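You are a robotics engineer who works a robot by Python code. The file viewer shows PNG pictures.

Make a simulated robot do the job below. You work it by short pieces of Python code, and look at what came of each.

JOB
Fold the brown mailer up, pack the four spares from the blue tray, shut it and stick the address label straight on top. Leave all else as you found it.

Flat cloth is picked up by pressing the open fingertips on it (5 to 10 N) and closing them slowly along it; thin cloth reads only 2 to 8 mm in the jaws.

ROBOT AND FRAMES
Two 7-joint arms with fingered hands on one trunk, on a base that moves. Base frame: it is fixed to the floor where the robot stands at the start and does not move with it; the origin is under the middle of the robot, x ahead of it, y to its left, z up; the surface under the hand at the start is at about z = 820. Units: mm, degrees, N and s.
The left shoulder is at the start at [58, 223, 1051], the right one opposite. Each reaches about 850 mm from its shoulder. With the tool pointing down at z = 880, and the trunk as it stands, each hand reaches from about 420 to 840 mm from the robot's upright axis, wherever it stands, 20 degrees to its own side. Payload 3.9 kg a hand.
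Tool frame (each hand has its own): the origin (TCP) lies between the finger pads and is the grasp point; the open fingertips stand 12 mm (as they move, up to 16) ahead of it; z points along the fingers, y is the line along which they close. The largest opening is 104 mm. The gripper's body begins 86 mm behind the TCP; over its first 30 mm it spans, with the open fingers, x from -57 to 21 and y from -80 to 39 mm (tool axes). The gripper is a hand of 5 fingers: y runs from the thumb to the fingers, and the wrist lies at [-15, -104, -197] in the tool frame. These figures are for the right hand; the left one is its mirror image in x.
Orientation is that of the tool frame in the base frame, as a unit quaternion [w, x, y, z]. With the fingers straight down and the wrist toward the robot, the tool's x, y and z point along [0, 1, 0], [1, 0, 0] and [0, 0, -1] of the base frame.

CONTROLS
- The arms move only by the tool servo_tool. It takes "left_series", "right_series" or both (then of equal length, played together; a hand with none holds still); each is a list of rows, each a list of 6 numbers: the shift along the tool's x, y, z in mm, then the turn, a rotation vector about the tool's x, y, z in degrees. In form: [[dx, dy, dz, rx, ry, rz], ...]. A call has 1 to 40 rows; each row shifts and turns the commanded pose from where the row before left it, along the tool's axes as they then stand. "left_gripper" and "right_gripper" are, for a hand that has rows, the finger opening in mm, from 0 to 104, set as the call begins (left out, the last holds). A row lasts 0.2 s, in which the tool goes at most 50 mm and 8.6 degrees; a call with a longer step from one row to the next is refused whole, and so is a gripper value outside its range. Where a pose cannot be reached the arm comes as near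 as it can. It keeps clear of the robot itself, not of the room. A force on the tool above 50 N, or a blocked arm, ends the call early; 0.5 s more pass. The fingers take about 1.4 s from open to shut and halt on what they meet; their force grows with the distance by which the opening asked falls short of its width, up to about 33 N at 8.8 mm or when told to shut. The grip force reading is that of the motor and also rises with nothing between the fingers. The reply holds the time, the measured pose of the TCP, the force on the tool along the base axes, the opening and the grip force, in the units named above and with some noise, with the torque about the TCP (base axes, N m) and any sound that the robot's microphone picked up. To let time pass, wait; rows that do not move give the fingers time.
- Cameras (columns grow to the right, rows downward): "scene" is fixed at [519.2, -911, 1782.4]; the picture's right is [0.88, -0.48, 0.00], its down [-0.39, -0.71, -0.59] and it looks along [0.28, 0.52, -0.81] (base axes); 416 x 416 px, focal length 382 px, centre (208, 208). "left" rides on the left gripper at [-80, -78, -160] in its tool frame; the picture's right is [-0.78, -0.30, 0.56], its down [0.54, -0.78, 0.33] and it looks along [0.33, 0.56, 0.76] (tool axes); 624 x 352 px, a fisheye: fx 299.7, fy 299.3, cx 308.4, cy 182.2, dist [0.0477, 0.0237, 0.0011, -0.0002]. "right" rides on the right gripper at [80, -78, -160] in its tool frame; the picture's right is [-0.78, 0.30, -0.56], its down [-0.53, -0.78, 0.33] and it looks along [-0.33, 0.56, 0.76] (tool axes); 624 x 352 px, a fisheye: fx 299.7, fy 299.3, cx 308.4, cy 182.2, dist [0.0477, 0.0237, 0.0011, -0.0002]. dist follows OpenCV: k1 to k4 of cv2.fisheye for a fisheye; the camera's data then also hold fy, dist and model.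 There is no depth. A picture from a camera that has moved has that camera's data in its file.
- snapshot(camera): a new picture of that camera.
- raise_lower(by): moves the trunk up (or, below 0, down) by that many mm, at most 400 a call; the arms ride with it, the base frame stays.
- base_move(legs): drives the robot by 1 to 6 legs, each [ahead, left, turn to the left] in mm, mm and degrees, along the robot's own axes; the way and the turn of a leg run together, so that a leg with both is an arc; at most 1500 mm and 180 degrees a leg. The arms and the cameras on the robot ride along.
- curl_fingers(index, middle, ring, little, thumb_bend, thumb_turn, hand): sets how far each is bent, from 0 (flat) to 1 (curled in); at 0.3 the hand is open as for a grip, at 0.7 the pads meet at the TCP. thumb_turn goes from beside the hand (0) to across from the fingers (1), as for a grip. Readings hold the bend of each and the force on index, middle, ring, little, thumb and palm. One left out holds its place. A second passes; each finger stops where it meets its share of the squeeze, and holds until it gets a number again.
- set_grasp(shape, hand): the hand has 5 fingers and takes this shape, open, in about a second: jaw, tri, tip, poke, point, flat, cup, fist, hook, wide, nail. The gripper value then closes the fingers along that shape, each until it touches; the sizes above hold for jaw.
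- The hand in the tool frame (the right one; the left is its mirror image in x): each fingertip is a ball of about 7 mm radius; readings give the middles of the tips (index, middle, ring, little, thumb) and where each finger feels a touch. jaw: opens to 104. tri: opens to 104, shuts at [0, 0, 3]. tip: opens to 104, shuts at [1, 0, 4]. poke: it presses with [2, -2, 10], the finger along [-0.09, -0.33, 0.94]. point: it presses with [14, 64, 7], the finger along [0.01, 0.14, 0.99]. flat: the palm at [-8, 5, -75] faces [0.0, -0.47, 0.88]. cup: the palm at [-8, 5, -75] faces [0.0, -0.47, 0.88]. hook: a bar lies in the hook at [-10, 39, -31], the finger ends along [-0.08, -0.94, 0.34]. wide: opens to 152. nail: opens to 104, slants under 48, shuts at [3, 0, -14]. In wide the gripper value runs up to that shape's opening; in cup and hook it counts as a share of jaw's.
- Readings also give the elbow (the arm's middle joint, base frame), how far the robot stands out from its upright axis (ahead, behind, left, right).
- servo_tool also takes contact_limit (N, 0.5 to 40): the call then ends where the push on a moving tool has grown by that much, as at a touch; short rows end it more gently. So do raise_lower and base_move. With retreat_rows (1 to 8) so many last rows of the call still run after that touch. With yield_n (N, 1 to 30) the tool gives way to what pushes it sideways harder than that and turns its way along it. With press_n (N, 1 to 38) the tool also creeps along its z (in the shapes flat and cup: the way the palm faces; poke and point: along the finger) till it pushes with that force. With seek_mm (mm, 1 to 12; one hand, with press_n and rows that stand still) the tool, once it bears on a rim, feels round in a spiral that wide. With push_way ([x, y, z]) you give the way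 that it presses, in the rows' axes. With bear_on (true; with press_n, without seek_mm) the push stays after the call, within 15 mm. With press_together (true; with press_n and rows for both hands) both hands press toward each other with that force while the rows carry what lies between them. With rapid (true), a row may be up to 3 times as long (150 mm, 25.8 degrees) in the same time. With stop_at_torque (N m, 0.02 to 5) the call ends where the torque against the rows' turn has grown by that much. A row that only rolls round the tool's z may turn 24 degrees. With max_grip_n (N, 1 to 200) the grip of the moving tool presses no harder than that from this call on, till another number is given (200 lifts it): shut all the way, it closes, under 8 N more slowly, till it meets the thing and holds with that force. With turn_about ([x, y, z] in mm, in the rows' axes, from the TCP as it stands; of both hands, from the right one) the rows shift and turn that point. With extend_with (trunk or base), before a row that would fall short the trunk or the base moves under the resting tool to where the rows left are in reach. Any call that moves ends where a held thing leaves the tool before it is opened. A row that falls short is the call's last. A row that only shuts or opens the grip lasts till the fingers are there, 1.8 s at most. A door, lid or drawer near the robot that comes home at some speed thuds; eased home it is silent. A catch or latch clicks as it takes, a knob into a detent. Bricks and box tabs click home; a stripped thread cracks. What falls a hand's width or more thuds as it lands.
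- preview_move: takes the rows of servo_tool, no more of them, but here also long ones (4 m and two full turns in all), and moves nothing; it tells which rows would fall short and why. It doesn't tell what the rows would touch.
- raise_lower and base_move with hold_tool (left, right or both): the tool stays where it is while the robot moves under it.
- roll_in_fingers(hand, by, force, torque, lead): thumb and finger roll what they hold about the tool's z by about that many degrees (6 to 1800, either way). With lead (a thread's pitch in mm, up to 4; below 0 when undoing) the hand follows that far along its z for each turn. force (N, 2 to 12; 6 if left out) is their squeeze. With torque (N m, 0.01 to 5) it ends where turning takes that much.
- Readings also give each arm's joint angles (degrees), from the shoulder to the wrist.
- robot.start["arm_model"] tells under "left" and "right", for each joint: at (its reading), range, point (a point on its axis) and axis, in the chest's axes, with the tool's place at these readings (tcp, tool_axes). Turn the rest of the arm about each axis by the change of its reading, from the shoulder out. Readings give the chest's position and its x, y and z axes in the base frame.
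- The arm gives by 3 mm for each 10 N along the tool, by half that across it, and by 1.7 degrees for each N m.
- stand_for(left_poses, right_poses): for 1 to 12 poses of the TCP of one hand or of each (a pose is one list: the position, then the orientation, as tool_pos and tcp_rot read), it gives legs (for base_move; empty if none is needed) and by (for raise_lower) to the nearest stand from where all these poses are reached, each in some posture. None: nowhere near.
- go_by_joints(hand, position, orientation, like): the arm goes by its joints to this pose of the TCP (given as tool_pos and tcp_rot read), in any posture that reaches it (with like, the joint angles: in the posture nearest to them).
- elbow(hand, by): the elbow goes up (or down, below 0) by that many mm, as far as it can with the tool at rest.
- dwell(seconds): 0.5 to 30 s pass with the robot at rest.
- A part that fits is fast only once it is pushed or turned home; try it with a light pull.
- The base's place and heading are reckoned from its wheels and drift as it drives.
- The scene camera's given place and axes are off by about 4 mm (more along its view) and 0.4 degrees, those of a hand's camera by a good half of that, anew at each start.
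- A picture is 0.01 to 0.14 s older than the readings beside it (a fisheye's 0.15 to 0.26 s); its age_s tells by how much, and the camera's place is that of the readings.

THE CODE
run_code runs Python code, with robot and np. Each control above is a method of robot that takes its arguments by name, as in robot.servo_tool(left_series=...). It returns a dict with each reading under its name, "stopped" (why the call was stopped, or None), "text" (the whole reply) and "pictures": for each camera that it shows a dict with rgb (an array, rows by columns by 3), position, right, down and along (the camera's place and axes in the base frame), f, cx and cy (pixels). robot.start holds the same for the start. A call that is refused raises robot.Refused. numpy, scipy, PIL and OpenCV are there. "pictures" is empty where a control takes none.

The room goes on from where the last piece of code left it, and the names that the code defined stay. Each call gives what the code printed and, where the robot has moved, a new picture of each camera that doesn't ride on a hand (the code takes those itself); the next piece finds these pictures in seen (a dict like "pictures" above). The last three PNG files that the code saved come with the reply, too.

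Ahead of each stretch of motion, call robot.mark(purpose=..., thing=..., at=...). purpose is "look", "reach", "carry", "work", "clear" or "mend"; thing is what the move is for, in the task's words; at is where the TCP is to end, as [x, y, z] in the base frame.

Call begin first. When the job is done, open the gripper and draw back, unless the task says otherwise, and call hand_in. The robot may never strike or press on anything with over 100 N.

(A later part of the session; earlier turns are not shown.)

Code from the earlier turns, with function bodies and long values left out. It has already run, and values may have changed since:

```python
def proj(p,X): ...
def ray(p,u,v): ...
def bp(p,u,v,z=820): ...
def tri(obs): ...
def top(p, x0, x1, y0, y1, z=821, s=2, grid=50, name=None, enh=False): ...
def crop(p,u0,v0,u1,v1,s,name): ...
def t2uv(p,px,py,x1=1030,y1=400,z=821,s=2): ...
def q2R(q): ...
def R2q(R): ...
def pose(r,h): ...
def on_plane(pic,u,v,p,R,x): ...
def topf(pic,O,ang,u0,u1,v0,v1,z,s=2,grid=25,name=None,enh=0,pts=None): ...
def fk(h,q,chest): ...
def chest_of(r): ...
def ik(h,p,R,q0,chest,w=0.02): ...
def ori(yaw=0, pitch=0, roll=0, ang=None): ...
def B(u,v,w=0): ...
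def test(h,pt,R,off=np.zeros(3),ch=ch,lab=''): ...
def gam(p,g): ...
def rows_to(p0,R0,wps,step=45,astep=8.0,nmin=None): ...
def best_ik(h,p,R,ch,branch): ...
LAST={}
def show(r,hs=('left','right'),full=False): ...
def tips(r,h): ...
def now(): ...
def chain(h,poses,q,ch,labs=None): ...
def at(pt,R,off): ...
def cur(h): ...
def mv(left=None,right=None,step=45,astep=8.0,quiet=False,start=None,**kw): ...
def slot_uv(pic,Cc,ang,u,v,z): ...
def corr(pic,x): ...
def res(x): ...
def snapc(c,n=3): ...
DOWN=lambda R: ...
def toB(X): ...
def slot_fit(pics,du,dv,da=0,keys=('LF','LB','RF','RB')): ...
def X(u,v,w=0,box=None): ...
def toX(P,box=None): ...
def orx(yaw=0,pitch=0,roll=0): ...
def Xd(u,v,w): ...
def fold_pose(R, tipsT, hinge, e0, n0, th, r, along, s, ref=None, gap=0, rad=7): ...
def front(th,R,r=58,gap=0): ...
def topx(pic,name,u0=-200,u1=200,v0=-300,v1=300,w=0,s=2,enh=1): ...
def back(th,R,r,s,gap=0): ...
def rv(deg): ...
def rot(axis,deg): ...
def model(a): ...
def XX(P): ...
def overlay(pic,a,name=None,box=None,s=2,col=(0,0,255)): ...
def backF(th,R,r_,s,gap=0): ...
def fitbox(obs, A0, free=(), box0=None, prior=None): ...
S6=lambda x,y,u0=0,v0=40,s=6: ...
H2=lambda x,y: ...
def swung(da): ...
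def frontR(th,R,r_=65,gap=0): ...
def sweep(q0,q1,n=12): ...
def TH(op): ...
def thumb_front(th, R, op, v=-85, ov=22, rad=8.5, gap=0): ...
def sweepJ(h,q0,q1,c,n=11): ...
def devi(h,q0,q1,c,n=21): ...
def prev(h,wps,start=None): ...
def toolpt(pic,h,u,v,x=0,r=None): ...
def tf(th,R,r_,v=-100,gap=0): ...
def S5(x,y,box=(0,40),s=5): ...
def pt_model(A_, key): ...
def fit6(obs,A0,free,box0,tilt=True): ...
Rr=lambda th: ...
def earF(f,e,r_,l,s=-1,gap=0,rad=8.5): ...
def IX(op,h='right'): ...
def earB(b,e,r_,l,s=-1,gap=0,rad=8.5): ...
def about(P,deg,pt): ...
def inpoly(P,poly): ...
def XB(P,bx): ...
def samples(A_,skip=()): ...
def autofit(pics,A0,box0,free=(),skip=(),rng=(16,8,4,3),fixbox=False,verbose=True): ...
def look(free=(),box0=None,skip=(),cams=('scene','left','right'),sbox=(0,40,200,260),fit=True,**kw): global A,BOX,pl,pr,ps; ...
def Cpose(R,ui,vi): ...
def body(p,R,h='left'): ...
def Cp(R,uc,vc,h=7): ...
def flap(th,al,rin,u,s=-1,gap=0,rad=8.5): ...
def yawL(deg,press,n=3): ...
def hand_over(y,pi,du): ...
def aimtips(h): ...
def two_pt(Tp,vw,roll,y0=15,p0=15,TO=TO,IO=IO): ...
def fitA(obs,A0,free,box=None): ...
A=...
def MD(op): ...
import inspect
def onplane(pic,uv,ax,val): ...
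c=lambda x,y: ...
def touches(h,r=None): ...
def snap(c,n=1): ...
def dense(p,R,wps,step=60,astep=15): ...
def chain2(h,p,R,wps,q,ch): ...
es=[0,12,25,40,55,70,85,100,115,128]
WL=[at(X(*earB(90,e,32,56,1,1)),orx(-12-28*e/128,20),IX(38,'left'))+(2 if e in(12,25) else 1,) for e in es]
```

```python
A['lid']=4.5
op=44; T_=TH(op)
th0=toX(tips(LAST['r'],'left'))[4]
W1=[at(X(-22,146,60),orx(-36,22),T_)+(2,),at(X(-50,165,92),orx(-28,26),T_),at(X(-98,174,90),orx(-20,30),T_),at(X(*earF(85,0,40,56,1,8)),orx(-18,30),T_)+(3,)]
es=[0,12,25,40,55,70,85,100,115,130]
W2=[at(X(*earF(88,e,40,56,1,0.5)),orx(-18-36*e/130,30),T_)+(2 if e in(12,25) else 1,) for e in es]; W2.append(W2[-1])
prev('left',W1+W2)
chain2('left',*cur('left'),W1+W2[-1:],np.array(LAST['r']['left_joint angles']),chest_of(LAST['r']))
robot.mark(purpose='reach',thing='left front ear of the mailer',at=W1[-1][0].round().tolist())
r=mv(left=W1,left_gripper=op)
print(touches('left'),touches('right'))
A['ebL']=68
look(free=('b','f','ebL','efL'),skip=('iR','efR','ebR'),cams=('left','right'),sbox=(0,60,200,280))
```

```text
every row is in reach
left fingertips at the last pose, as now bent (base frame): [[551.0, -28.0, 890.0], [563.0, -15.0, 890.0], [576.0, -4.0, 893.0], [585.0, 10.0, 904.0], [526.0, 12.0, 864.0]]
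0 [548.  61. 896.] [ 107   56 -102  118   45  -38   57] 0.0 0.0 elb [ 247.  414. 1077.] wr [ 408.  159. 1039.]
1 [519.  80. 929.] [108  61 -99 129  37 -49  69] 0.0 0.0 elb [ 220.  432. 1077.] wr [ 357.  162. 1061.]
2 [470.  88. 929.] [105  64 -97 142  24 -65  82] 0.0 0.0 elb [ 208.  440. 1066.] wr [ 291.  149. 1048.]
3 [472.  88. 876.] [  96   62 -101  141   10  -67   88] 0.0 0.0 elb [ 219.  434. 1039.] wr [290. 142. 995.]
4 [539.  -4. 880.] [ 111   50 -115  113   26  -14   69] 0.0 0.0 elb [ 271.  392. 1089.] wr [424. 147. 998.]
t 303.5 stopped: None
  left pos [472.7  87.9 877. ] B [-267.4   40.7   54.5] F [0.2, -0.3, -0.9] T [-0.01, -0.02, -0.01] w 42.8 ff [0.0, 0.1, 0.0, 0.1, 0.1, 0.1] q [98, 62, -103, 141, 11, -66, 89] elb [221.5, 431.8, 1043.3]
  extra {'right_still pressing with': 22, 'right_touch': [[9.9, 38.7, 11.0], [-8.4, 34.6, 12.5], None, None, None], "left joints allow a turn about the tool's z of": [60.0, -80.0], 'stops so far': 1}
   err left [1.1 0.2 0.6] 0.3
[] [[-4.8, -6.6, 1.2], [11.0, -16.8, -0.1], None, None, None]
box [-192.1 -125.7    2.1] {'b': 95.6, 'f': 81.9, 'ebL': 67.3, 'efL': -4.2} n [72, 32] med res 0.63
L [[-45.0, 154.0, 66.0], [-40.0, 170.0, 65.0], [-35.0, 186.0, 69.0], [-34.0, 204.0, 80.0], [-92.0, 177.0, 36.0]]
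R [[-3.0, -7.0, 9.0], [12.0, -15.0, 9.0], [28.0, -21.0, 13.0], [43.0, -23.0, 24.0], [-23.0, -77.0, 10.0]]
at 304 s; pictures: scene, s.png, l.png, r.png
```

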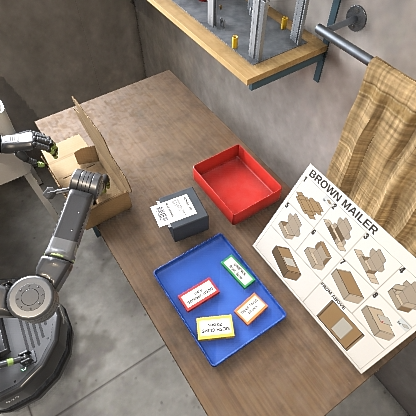

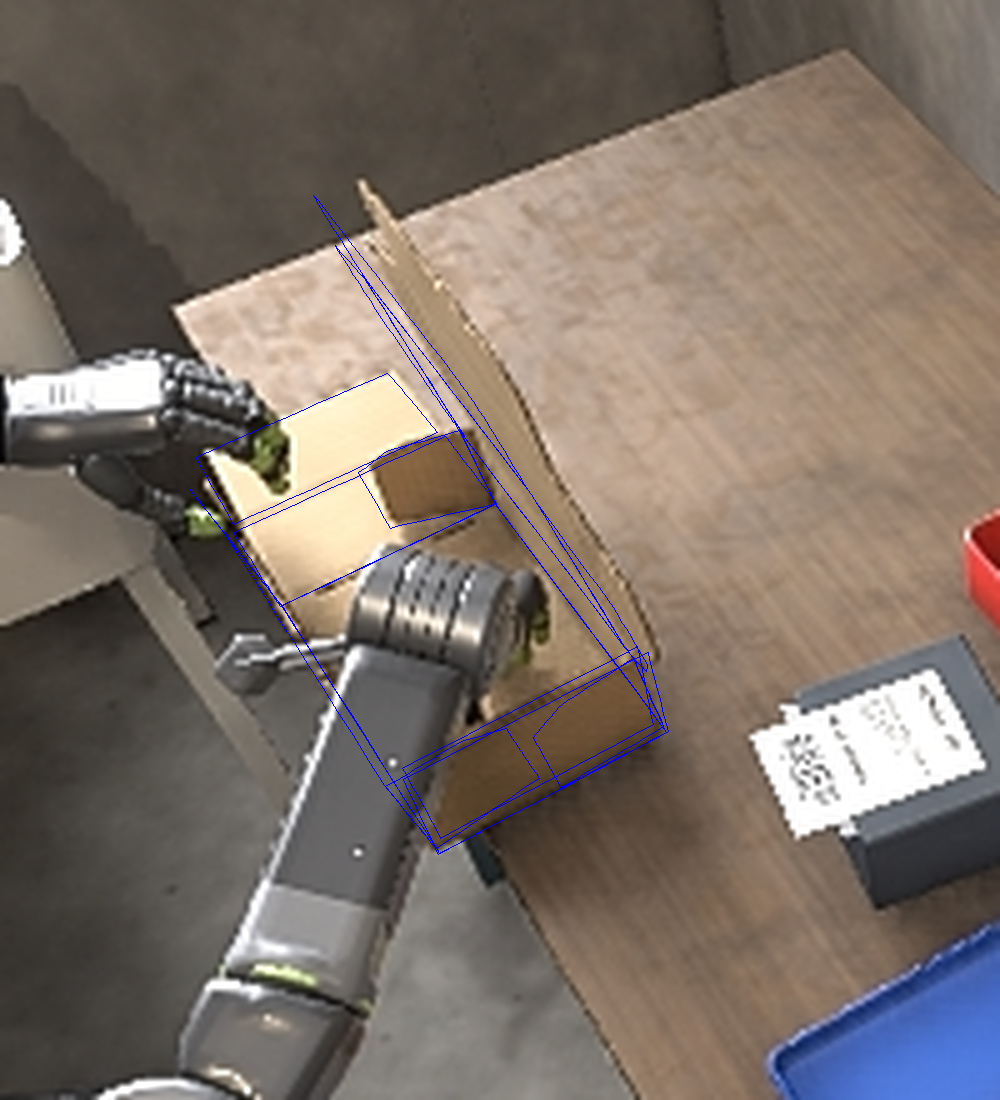

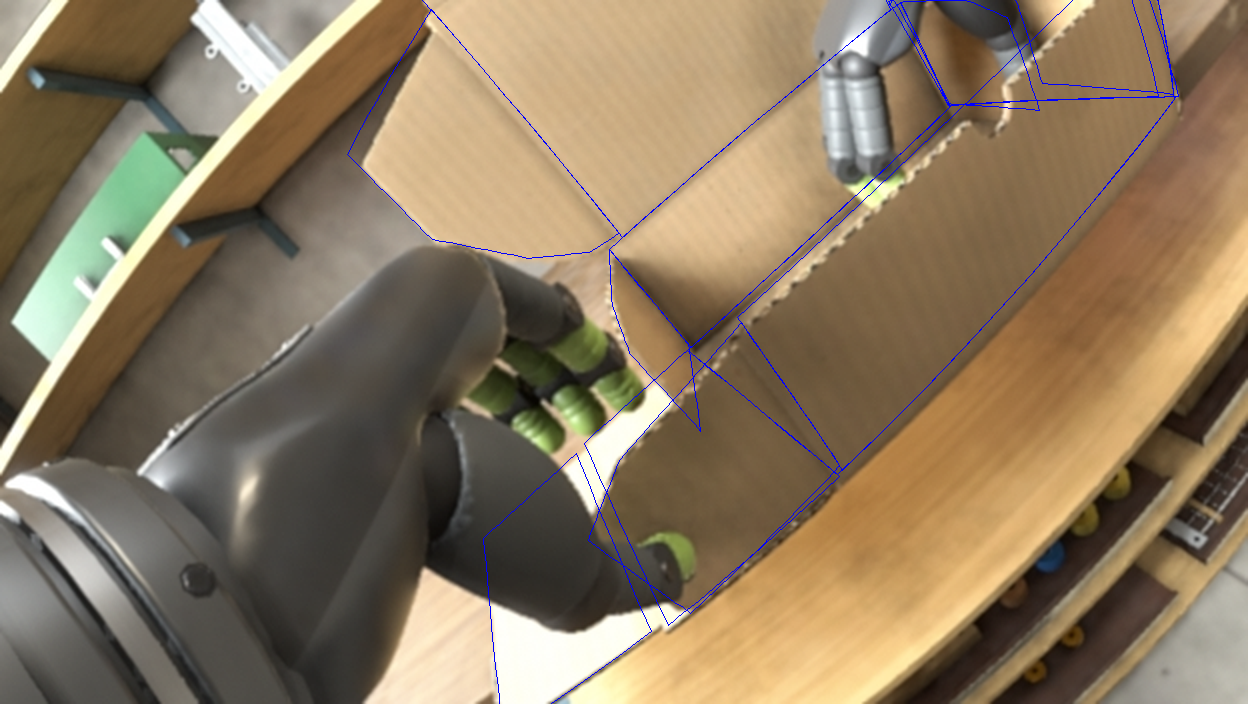

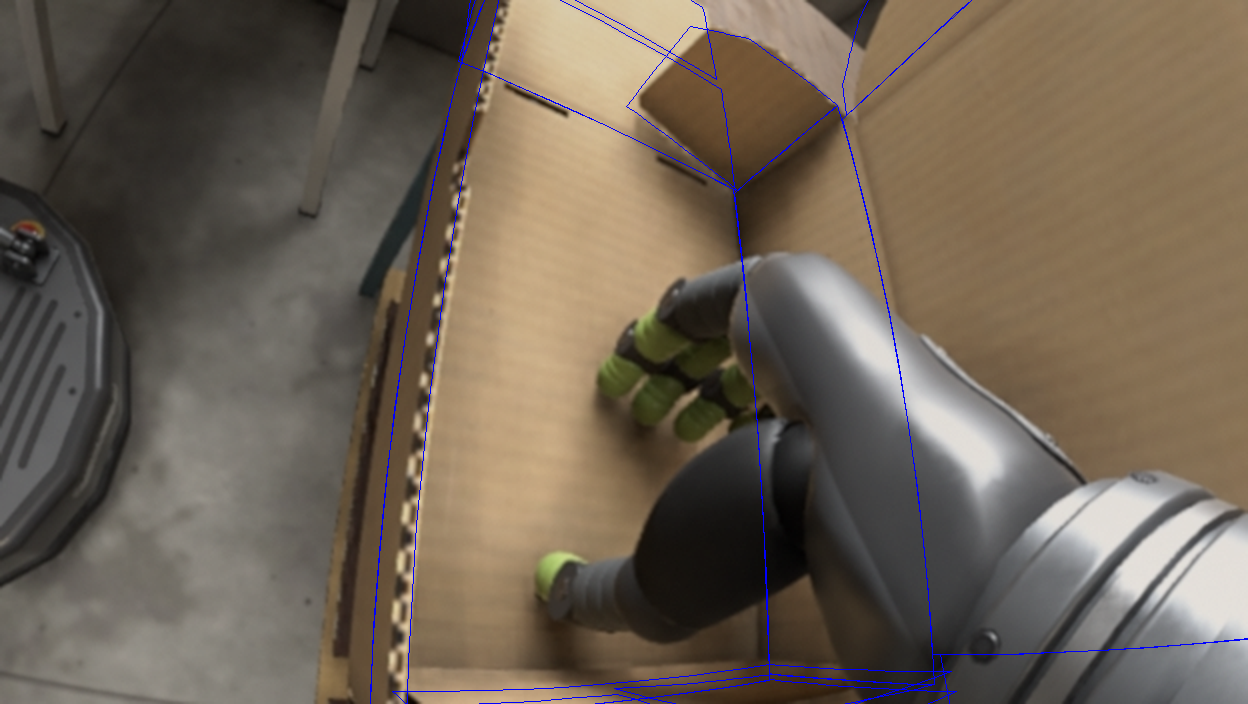

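```python
BOX=(-193.2,-123.2,0.7); A.update(b=89.5,f=85.5,efL=0,lid=4.5,ebL=68)
robot.mark(purpose='work',thing='left front ear of the mailer',at=W2[-1][0].round().tolist())
r=mv(left=W2)
print(touches('left'),touches('right'))
A['efL']=130; A['f']=88
look(free=('f','ebL','efL'),skip=('iR','efR','ebR'),cams=('left','right','scene'),sbox=(0,60,200,280),rng=(8,4,3))
```

```text
t 307.1 stopped: None
  left pos [540.9  -3.9 878.7] B [-207.6  -56.7   56.2] F [0.4, 1.0, -0.4] T [-0.03, 0.01, -0.02] w 43.8 ff [0.0, 0.0, 0.1, 0.0, 0.6, 0.0] q [109, 51, -112, 114, 31, -16, 63] elb [271.2, 394.5, 1077.5]
  extra {'left_touch': [None, None, None, None, [-7.0, -27.2, 4.3]], 'right_still pressing with': 22, 'right_touch': [[10.0, 37.5, 11.5], [-6.9, 34.8, 12.6], None, None, None], "left joints allow a turn about the tool's z of": [310.0, -150.0], 'stops so far': 1}
   err left [ 1.6 -0.4 -1. ] 0.4
[None, None, None, None, [-31.8, 79.8, 38.8]] [[-4.4, -7.8, -0.1], [10.6, -16.2, -1.0], None, None, None]
box [-1.944e+02 -1.249e+02  1.000e-01] {'f': 85.5, 'ebL': 71.0, 'efL': 128.2} n [61, 36, 122] med res 0.69
L [[-1.0, 43.0, 67.0], [12.0, 53.0, 67.0], [23.0, 64.0, 71.0], [35.0, 77.0, 82.0], [-27.0, 88.0, 38.0]]
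R [[0.0, -8.0, 8.0], [16.0, -16.0, 8.0], [32.0, -21.0, 12.0], [47.0, -23.0, 23.0], [-17.0, -79.0, 9.0]]
at 307 s; pictures: scene, s.png, l.png, r.png
```

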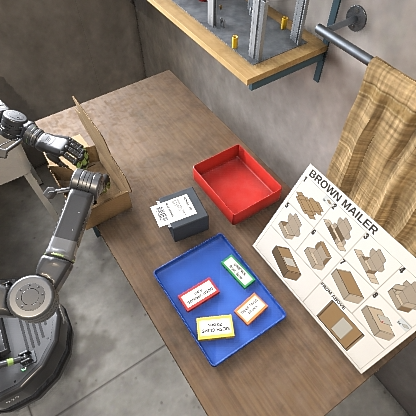

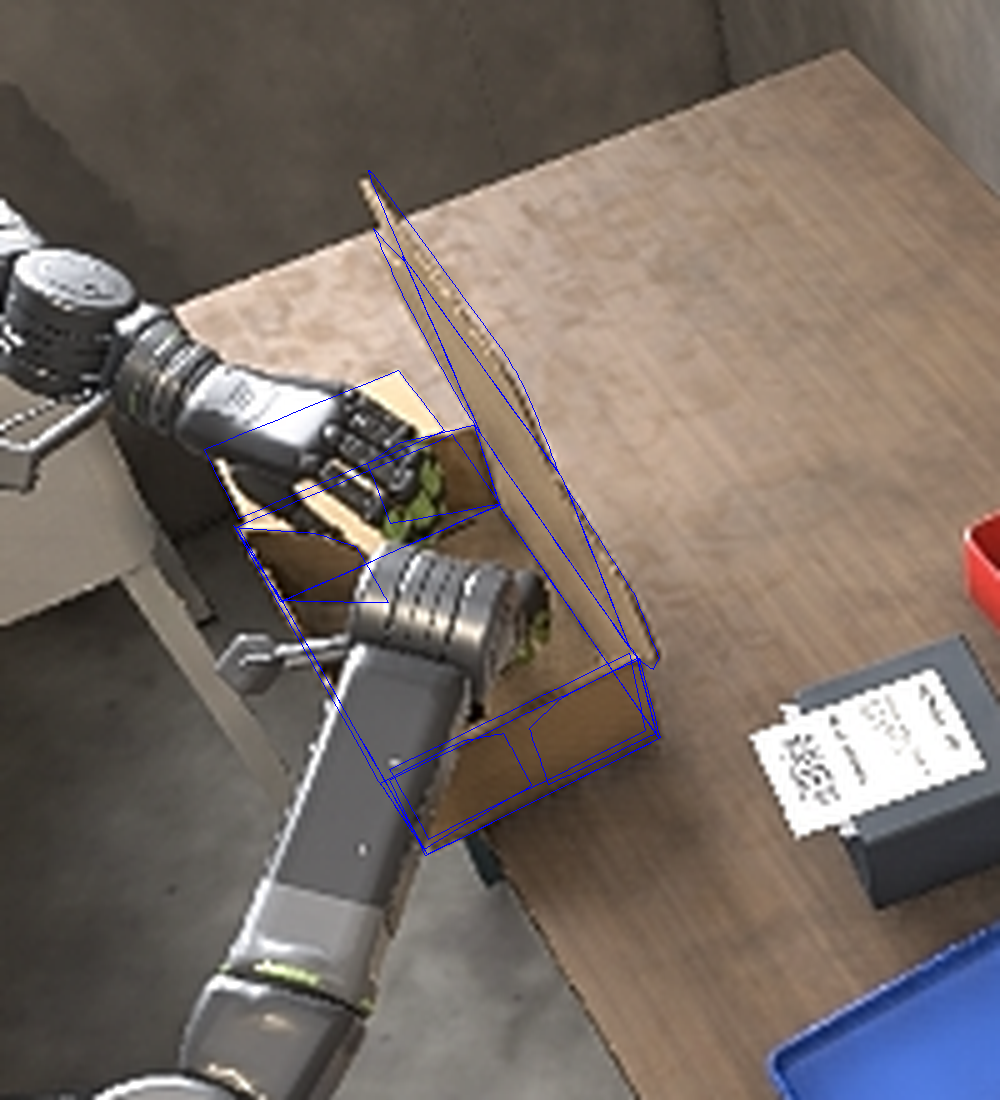

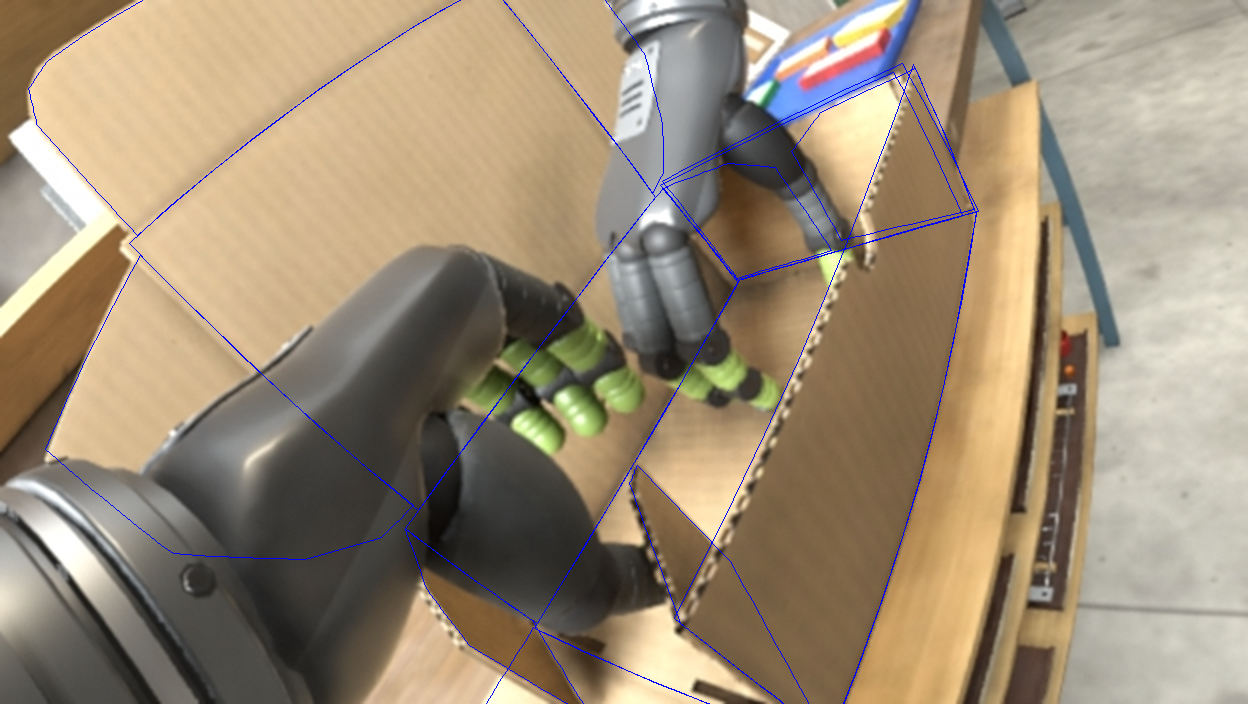

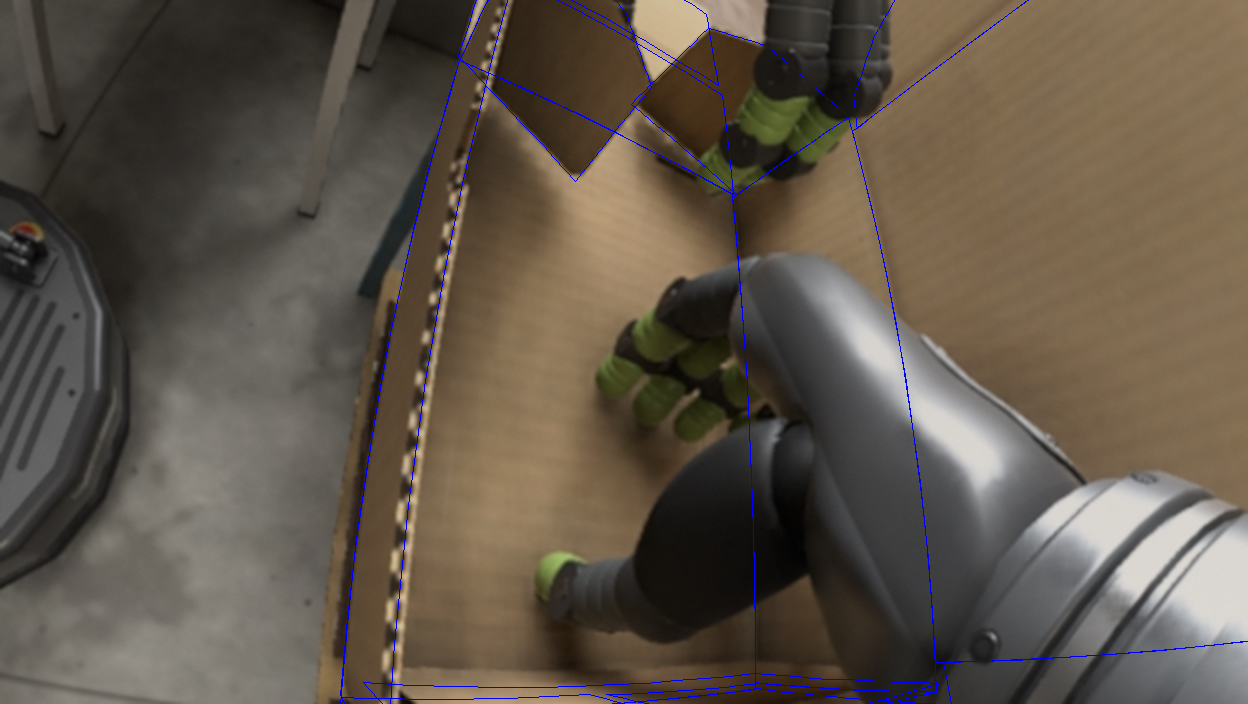

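```python
import linecache
fn=inspect.getsourcefile(flap) or flap.__code__.co_filename; print(fn, mv.__code__.co_filename, snap.__code__.co_filename)
import re
pat=re.sub(r'\d+','%d',fn)
n0=int(re.findall(r'\d+',fn)[-1]); n1=int(re.findall(r'\d+',snap.__code__.co_filename)[-1])
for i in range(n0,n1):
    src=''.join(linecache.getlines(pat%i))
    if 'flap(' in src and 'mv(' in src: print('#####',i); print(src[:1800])
```

```text
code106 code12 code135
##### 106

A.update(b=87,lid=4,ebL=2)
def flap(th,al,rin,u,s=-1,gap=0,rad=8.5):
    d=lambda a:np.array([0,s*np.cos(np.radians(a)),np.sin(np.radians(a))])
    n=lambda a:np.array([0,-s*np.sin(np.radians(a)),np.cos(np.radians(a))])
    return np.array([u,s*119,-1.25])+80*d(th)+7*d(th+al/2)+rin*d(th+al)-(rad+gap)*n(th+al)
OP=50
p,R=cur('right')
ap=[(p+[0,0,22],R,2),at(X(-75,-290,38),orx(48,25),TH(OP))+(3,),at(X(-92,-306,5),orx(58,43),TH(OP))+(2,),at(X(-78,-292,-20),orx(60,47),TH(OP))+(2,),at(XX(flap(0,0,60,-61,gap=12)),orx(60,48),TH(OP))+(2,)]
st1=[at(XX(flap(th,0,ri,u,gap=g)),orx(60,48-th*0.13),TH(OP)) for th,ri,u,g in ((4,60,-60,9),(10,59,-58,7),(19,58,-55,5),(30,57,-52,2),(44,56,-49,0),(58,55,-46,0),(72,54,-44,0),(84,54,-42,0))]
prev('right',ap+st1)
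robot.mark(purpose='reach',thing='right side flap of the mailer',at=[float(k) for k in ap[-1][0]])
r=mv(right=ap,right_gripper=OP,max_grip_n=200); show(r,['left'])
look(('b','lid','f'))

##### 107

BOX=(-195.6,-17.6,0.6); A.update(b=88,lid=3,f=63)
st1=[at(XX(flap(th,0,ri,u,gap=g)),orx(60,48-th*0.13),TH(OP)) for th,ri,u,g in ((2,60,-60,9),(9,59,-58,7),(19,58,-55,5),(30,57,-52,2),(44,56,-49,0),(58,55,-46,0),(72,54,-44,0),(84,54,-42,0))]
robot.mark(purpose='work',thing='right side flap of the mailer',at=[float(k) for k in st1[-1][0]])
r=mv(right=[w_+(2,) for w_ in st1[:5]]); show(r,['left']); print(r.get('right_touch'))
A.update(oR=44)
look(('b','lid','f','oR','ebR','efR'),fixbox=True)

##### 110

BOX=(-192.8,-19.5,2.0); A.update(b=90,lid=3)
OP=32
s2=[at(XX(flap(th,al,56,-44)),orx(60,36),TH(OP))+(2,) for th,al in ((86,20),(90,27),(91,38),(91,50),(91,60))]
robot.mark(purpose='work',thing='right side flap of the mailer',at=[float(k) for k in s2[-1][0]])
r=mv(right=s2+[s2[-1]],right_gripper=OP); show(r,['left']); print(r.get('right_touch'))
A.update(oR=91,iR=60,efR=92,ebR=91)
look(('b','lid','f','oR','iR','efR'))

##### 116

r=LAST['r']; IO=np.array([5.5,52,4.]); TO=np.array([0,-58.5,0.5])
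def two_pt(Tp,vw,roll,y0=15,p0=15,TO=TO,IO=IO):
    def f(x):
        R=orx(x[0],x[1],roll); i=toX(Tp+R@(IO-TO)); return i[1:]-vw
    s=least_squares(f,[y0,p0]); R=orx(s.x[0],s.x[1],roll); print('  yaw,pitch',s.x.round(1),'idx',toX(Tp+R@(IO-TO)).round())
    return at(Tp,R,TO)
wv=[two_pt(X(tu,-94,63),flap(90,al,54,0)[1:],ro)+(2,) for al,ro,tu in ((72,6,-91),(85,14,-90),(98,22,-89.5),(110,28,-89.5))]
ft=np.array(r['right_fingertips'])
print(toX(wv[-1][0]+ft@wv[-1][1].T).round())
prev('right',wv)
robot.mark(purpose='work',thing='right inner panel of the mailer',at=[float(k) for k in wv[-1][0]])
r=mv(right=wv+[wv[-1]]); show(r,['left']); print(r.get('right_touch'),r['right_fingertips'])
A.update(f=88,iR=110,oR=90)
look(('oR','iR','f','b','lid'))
at 307 s; pictures: none, as the robot has not moved
```

```python
BOX=(-193.5,-123.5,0.5)
R1=orx(-54,30)
w0=at(X(*earF(88,137,40,56,1,0.5)),R1,T_)
b0=toX(w0[0])
WL=[w0+(1,),(X(b0[0]+4,b0[1]+8,b0[2]+30),R1),(X(b0[0]+14,78,111),R1),(X(18,82,113),R1),(X(36,84,113),R1,3),(X(36,84,113),R1,2)]
robot.mark(purpose='work',thing='lid of the mailer (stand it back, clear of the flap)',at=WL[-1][0].round().tolist())
r=mv(left=WL)
print(touches('left'),touches('right'))
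A.update(efL=68,ebL=70,b=87,lid=-2,f=85.5)
look(free=('b','lid'),skip=('iR','efR','ebR'),cams=('left','right','scene'),sbox=(0,60,200,280),fixbox=True)
```

```text
t 309.4 stopped: None
  left pos [586.5  15.8 936.3] B [-160.5  -41.2  113.8] F [-2.0, -0.3, -0.2] T [-0.03, -0.04, -0.01] w 44.2 ff [0.0, 0.0, 0.0, 1.7, 0.1, 0.1] q [132, 42, -133, 104, 46, 1, 64] elb [271.9, 363.5, 1171.5]
  extra {'left_mean force': [-1.43, -0.48, 0.31], 'left_touch': [None, None, None, [47.1, 36.6, -12.8], None], 'right_mean force': [-0.22, 1.12, 21.6], 'right_still pressing with': 22, 'right_touch': [[10.2, 37.1, 11.8], [-6.8, 33.4, 11.2], None, None, None], "left joints allow a turn about the tool's z of": [360.0, -160.0], 'stops so far': 1}
   err left [-2.  -2.2  0.8] 0.4
[None, None, None, [86.9, 89.1, 142.9], None] [[-4.3, -6.3, 1.6], [10.5, -15.5, 2.5], None, None, None]
box [-1.935e+02 -1.235e+02 -1.000e-01] {'b': 85.5, 'lid': 0.4} n [60, 41, 123] med res 0.75
L [[44.0, 57.0, 125.0], [57.0, 67.0, 125.0], [70.0, 78.0, 128.0], [80.0, 90.0, 140.0], [19.0, 102.0, 96.0]]
R [[-2.0, -10.0, 9.0], [15.0, -15.0, 10.0], [31.0, -21.0, 14.0], [46.0, -22.0, 26.0], [-18.0, -79.0, 11.0]]
at 309 s; pictures: scene, s.png, l.png, r.png
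```

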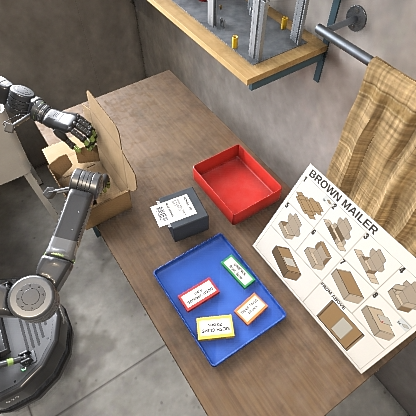

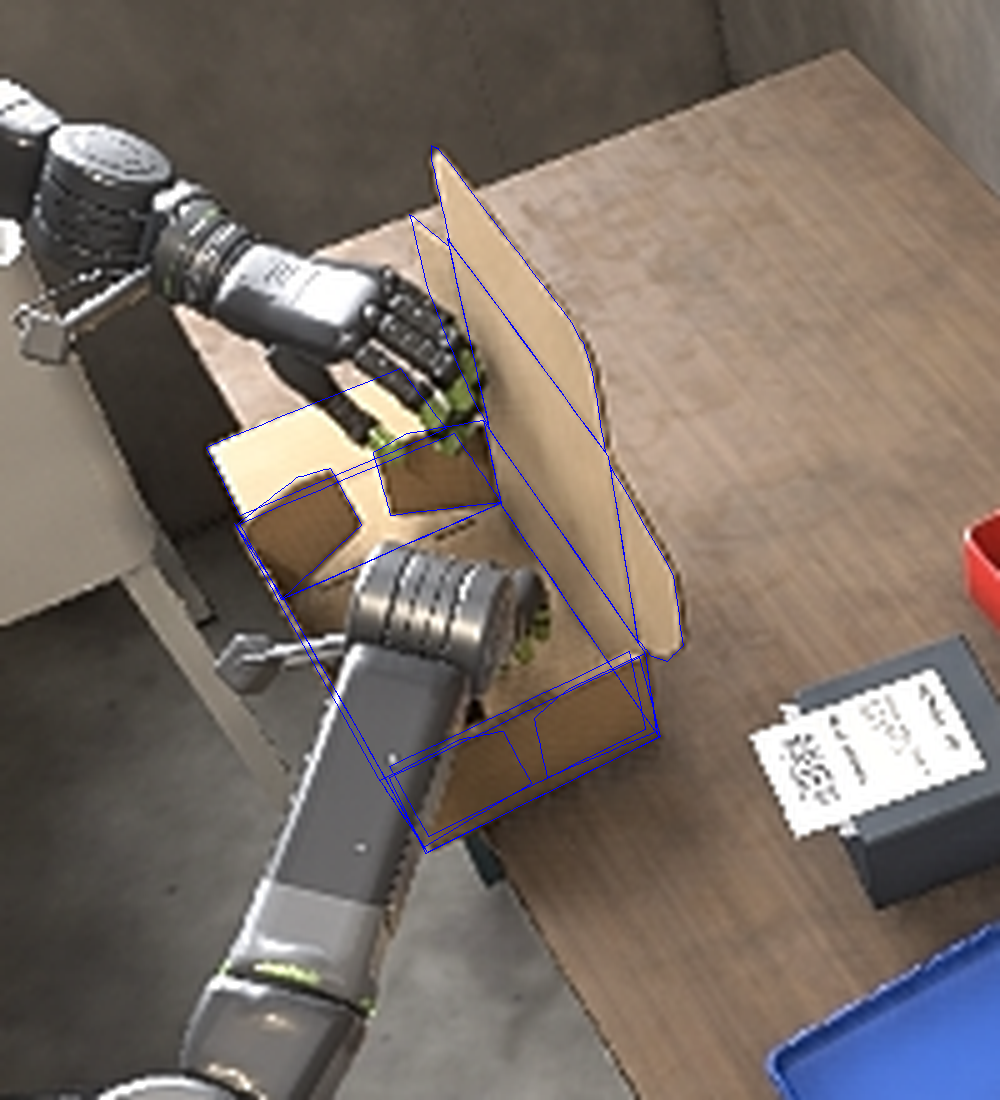

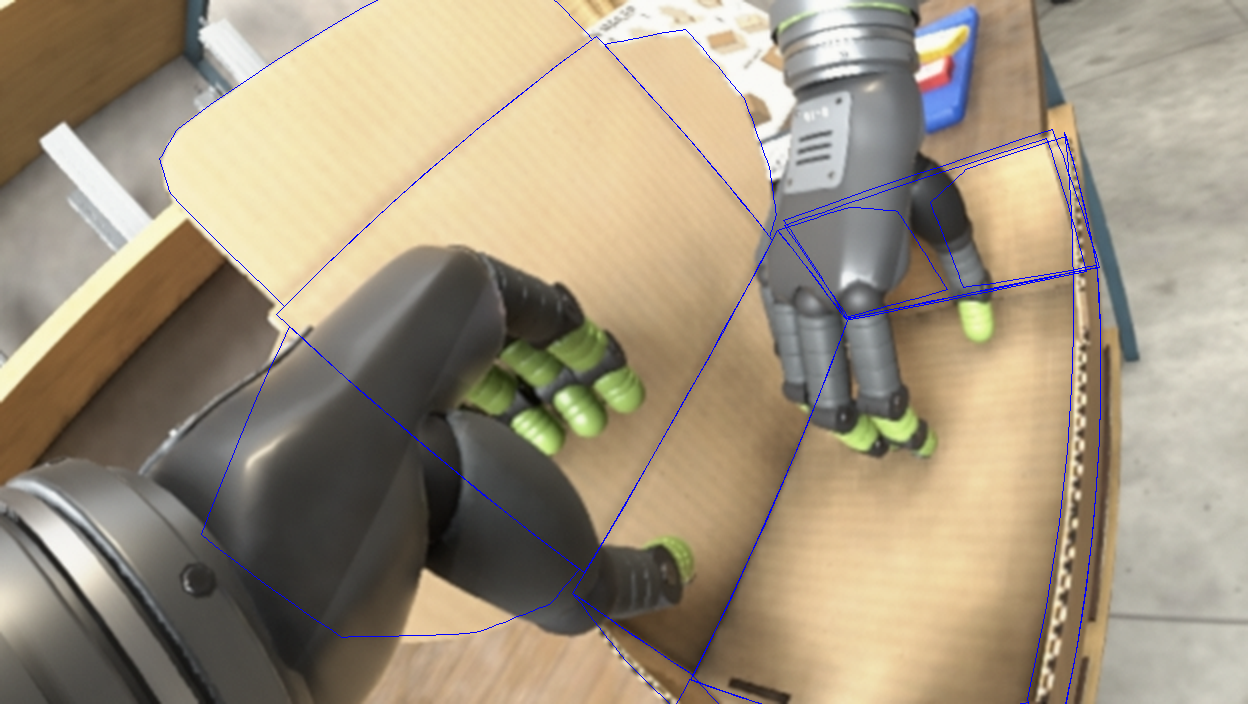

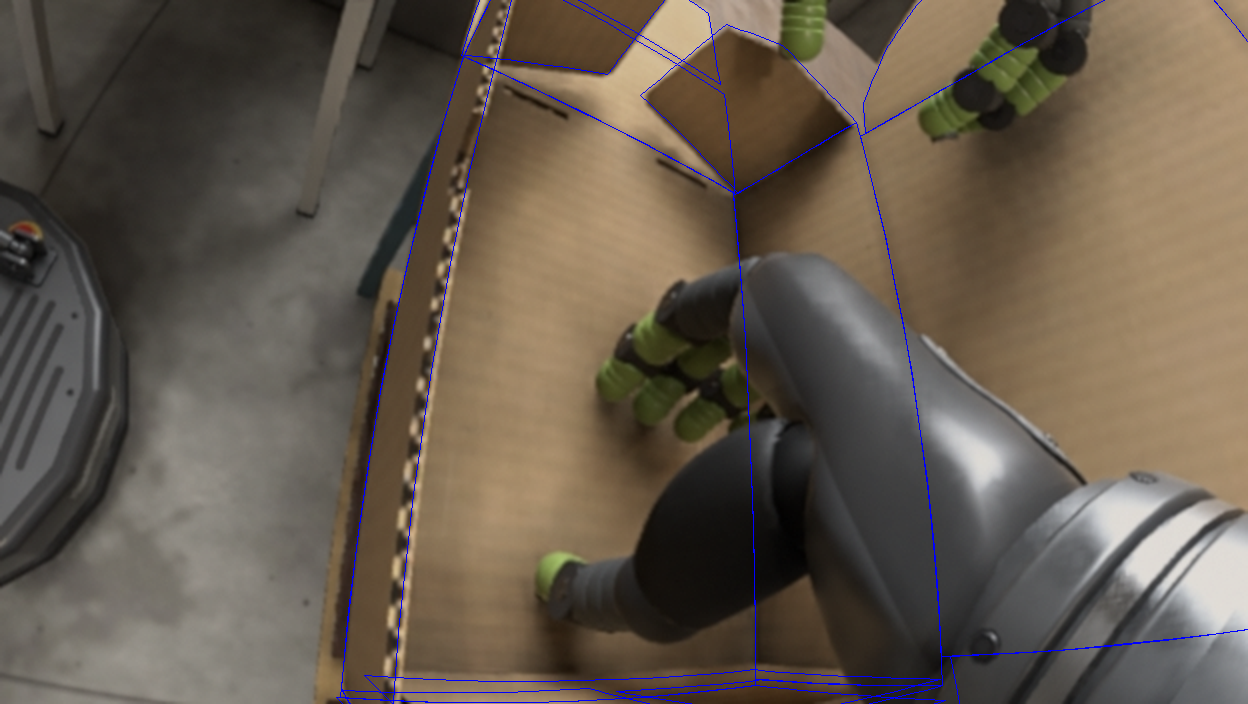

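```python
OP=50; T_=TH(OP)
ap=[at(X(-10,150,105),orx(-52,30),T_)+(1,),at(X(-70,240,75),orx(-46,36),T_)+(2,),at(X(-100,276,25),orx(-42,44),T_)+(2,)]
ap2=[at(X(-98,280,-8),orx(-42,46),T_)+(2,),at(X(-82,276,-22),orx(-42,48),T_)+(1,),at(XX(flap(0,0,58,-61,1,gap=12)),orx(-42,48),T_)+(2,)]
prev('left',ap+ap2)
chain2('left',*cur('left'),ap+ap2,np.array(LAST['r']['left_joint angles']),chest_of(LAST['r']))
robot.mark(purpose='reach',thing='left side flap of the mailer',at=ap2[-1][0].round().tolist())
r=mv(left=ap,left_gripper=OP)
print(fk('left',np.array(r['left_joint angles']),chest_of(r))[2][5].round())
A.update(lid=4.5,b=86)
look(free=('b','lid','efL','ebL'),skip=('iR','efR','ebR'),cams=('left','right','scene'),sbox=(0,60,200,280),fixbox=True,rng=(8,4,3))
```

```text
every row is in reach
left fingertips at the last pose, as now bent (base frame): [[509.0, 159.0, 845.0], [519.0, 173.0, 845.0], [527.0, 187.0, 848.0], [530.0, 204.0, 858.0], [481.0, 188.0, 802.0]]
0 [557.  59. 946.] [ 140   49 -140  110   45    1   63] 0.0 0.0 elb [ 230.  396. 1179.] wr [ 439.  208. 1064.]
1 [489. 147. 919.] [ 145   77 -147  125   55   -2   36] 0.1 0.1 elb [ 119.  472. 1094.] wr [ 348.  290. 1017.]
2 [455. 184. 872.] [ 117   92 -129  127   78    8   -2] 0.1 0.0 elb [  55.  483. 1036.] wr [295. 323. 941.]
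3 [456. 188. 840.] [ 112   89 -134  124   76   19   -4] 0.0 0.0 elb [  70.  482. 1038.] wr [294. 329. 902.]
4 [471. 186. 826.] [ 109   84 -135  119   79   26   -6] 0.0 0.0 elb [  99.  479. 1042.] wr [308. 328. 881.]
5 [493. 176. 827.] [ 108   79 -133  117   84   27   -9] 0.0 0.0 elb [ 127.  473. 1045.] wr [330. 318. 881.]
t 313.9 stopped: None
  left pos [455.6 183.4 871.8] B [-276.   137.4   49.3] F [0.2, -0.2, -0.1] T [-0.01, -0.04, 0.02] w 50.2 ff [0.1, 0.1, 0.1, 0.0, 0.0, 0.0] q [130, 93, -144, 127, 75, 9, -1] elb [55.6, 481.1, 1038.4]
  extra {'right_still pressing with': 22, 'right_touch': [[10.3, 37.2, 11.7], [-7.2, 35.0, 12.7], None, None, None], "left joints allow a turn about the tool's z of": [0.0, 0.0], 'stops so far': 1}
   err left [ 0.6 -0.2 -0.1] 0.2
[292. 325. 941.]
box [-1.935e+02 -1.235e+02 -1.000e-01] {'b': 87.3, 'lid': 1.5, 'efL': 68.1, 'ebL': 69.8} n [100, 41, 143] med res 0.56
L [[-68.0, 239.0, 69.0], [-57.0, 252.0, 68.0], [-46.0, 266.0, 72.0], [-42.0, 282.0, 82.0], [-99.0, 275.0, 24.0]]
R [[-2.0, -9.0, 9.0], [15.0, -15.0, 10.0], [31.0, -21.0, 14.0], [45.0, -22.0, 26.0], [-18.0, -79.0, 11.0]]
at 314 s; pictures: scene, s.png, l.png, r.png
```

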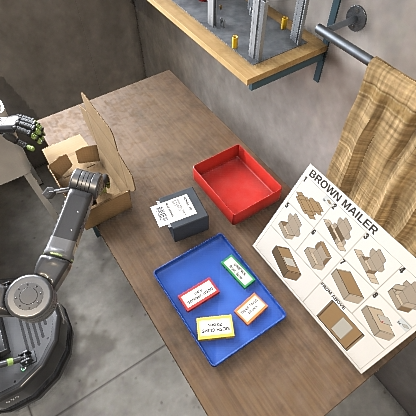

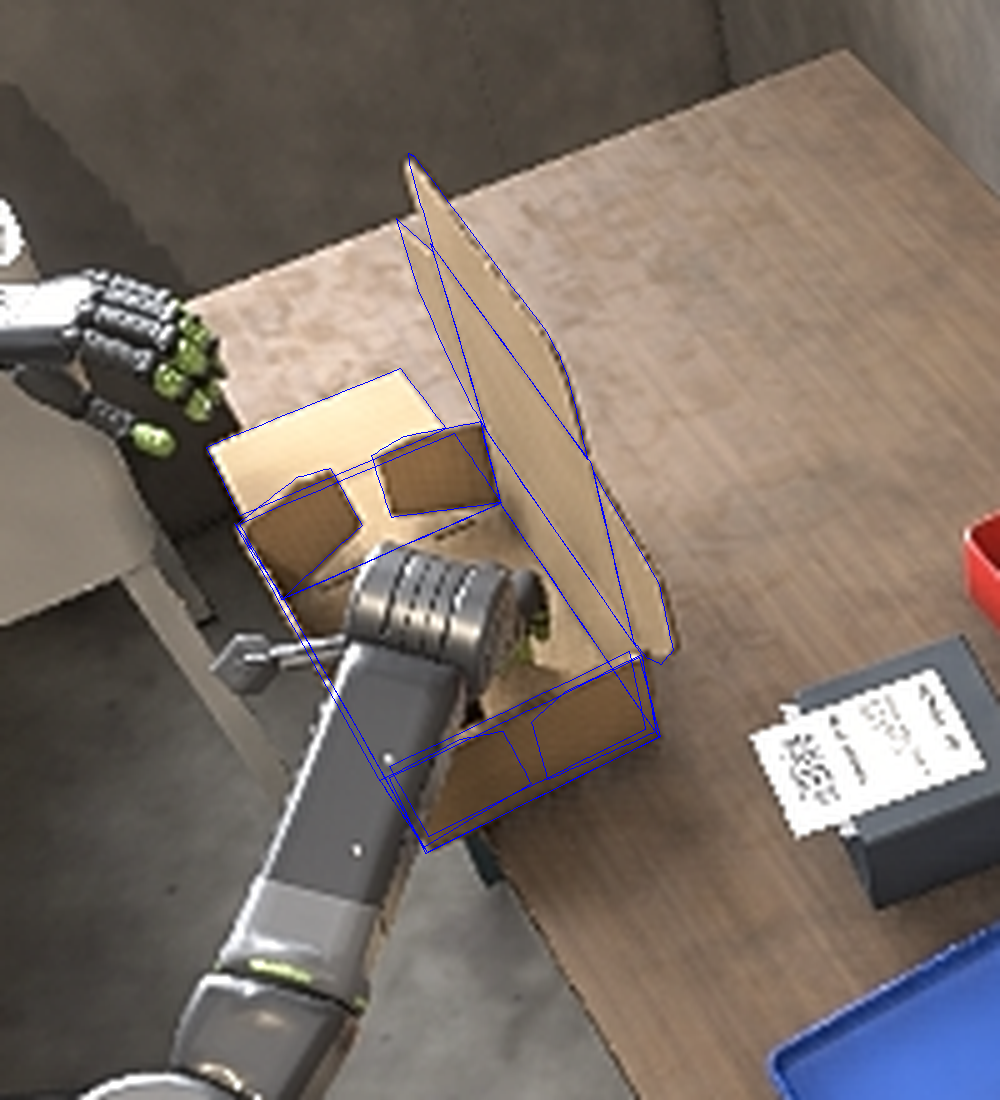

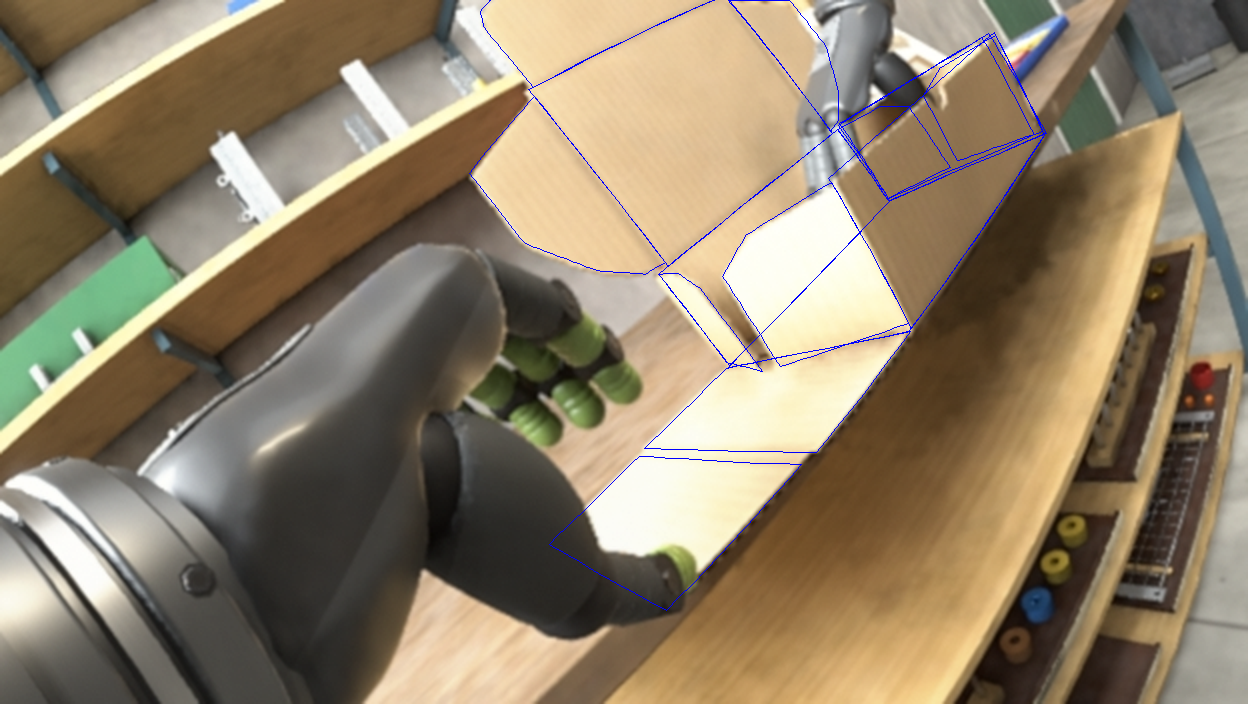

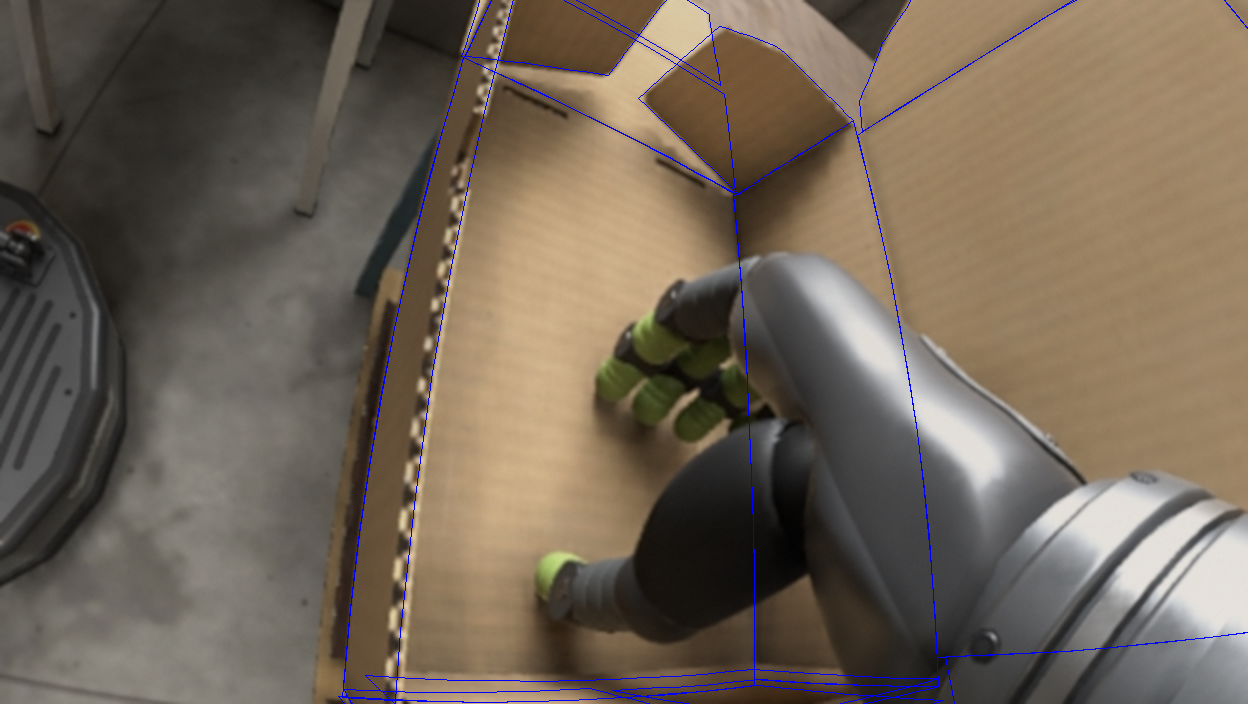

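```python
BOX=(-193.8,-123.5,0.3)
st1=[at(XX(flap(th,0,ri,u,1,gap=g)),orx(-42-18*min(th,72)/72,48-th*0.13),T_)+(2,) for th,ri,u,g in ((2,58,-60,9),(9,58,-58,7),(19,57,-55,5),(30,57,-52,2),(44,56,-49,0),(58,55,-46,0),(72,54,-44,0),(82,54,-42,0))]
prev('left',ap2+st1)
r=mv(left=ap2); print(touches('left'))
if not r['stopped'] and np.linalg.norm(r['left_wrist_force'])<4:
    robot.mark(purpose='work',thing='left side flap of the mailer',at=st1[-1][0].round().tolist())
    r=mv(left=st1[:5]); print(touches('left'),touches('right'))
    A.update(oL=44,efL=78,ebL=78)
look(free=('b','lid','f','oL','efL','ebL'),skip=('iR','efR','ebR'),cams=('left','right','scene'),sbox=(0,60,200,280),fixbox=True,rng=(8,4,3))
```

```text
every row is in reach
left fingertips at the last pose, as now bent (base frame): [[531.0, 28.0, 997.0], [545.0, 38.0, 997.0], [557.0, 50.0, 1000.0], [566.0, 63.0, 1013.0], [506.0, 74.0, 959.0]]
t 315.4 stopped: None
  left pos [495.1 177.5 825.3] B [-237.2  128.     2.8] F [0.0, -0.4, -0.5] T [0.02, -0.01, 0.02] w 50.2 ff [0.0, 0.0, 0.0, 0.0, 0.1, 0.0] q [105, 78, -132, 115, 83, 28, -8] elb [133.5, 470.1, 1053.9]
  extra {'right_still pressing with': 22, 'right_touch': [[10.2, 36.9, 11.4], [-6.5, 35.0, 11.7], None, None, None], "left joints allow a turn about the tool's z of": [260.0, -60.0], 'stops so far': 1}
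   err left [ 1.6  1.4 -1.3] 0.3
[]
t 317.9 stopped: None
  left pos [504.5 135.8 939.7] B [-231.5   85.6  117.2] F [-0.2, 0.6, -1.8] T [0.04, -0.03, -0.01] w 50.5 ff [0.1, 0.0, 0.0, 0.0, 1.9, 0.0] q [134, 76, -136, 118, 27, 10, 61] elb [137.4, 468.4, 1093.7]
  extra {'left_touch': [None, None, None, None, [-3.1, -28.7, 3.8]], 'right_still pressing with': 22, 'right_touch': [[10.3, 37.3, 11.4], [-6.8, 34.4, 11.9], None, None, None], "left joints allow a turn about the tool's z of": [360.0, -10.0], 'stops so far': 1}
   err left [-1.5 -0.2  1.5] 0.3
[None, None, None, None, [-50.2, 222.4, 95.0]] [[-4.1, -5.7, 1.8], [11.0, -14.2, 1.5], None, None, None]
box [-193.8 -123.5    0.3] {'b': 85.8, 'lid': 3.4, 'f': 85.1, 'oL': 42.5, 'efL': 67.5, 'ebL': 80.3} n [107, 30, 131] med res 0.91
L [[-26.0, 185.0, 136.0], [-12.0, 195.0, 136.0], [0.0, 207.0, 139.0], [8.0, 222.0, 150.0], [-50.0, 229.0, 93.0]]
R [[-1.0, -9.0, 9.0], [15.0, -15.0, 10.0], [31.0, -21.0, 14.0], [46.0, -22.0, 25.0], [-18.0, -79.0, 11.0]]
at 318 s; pictures: scene, s.png, l.png, r.png
```

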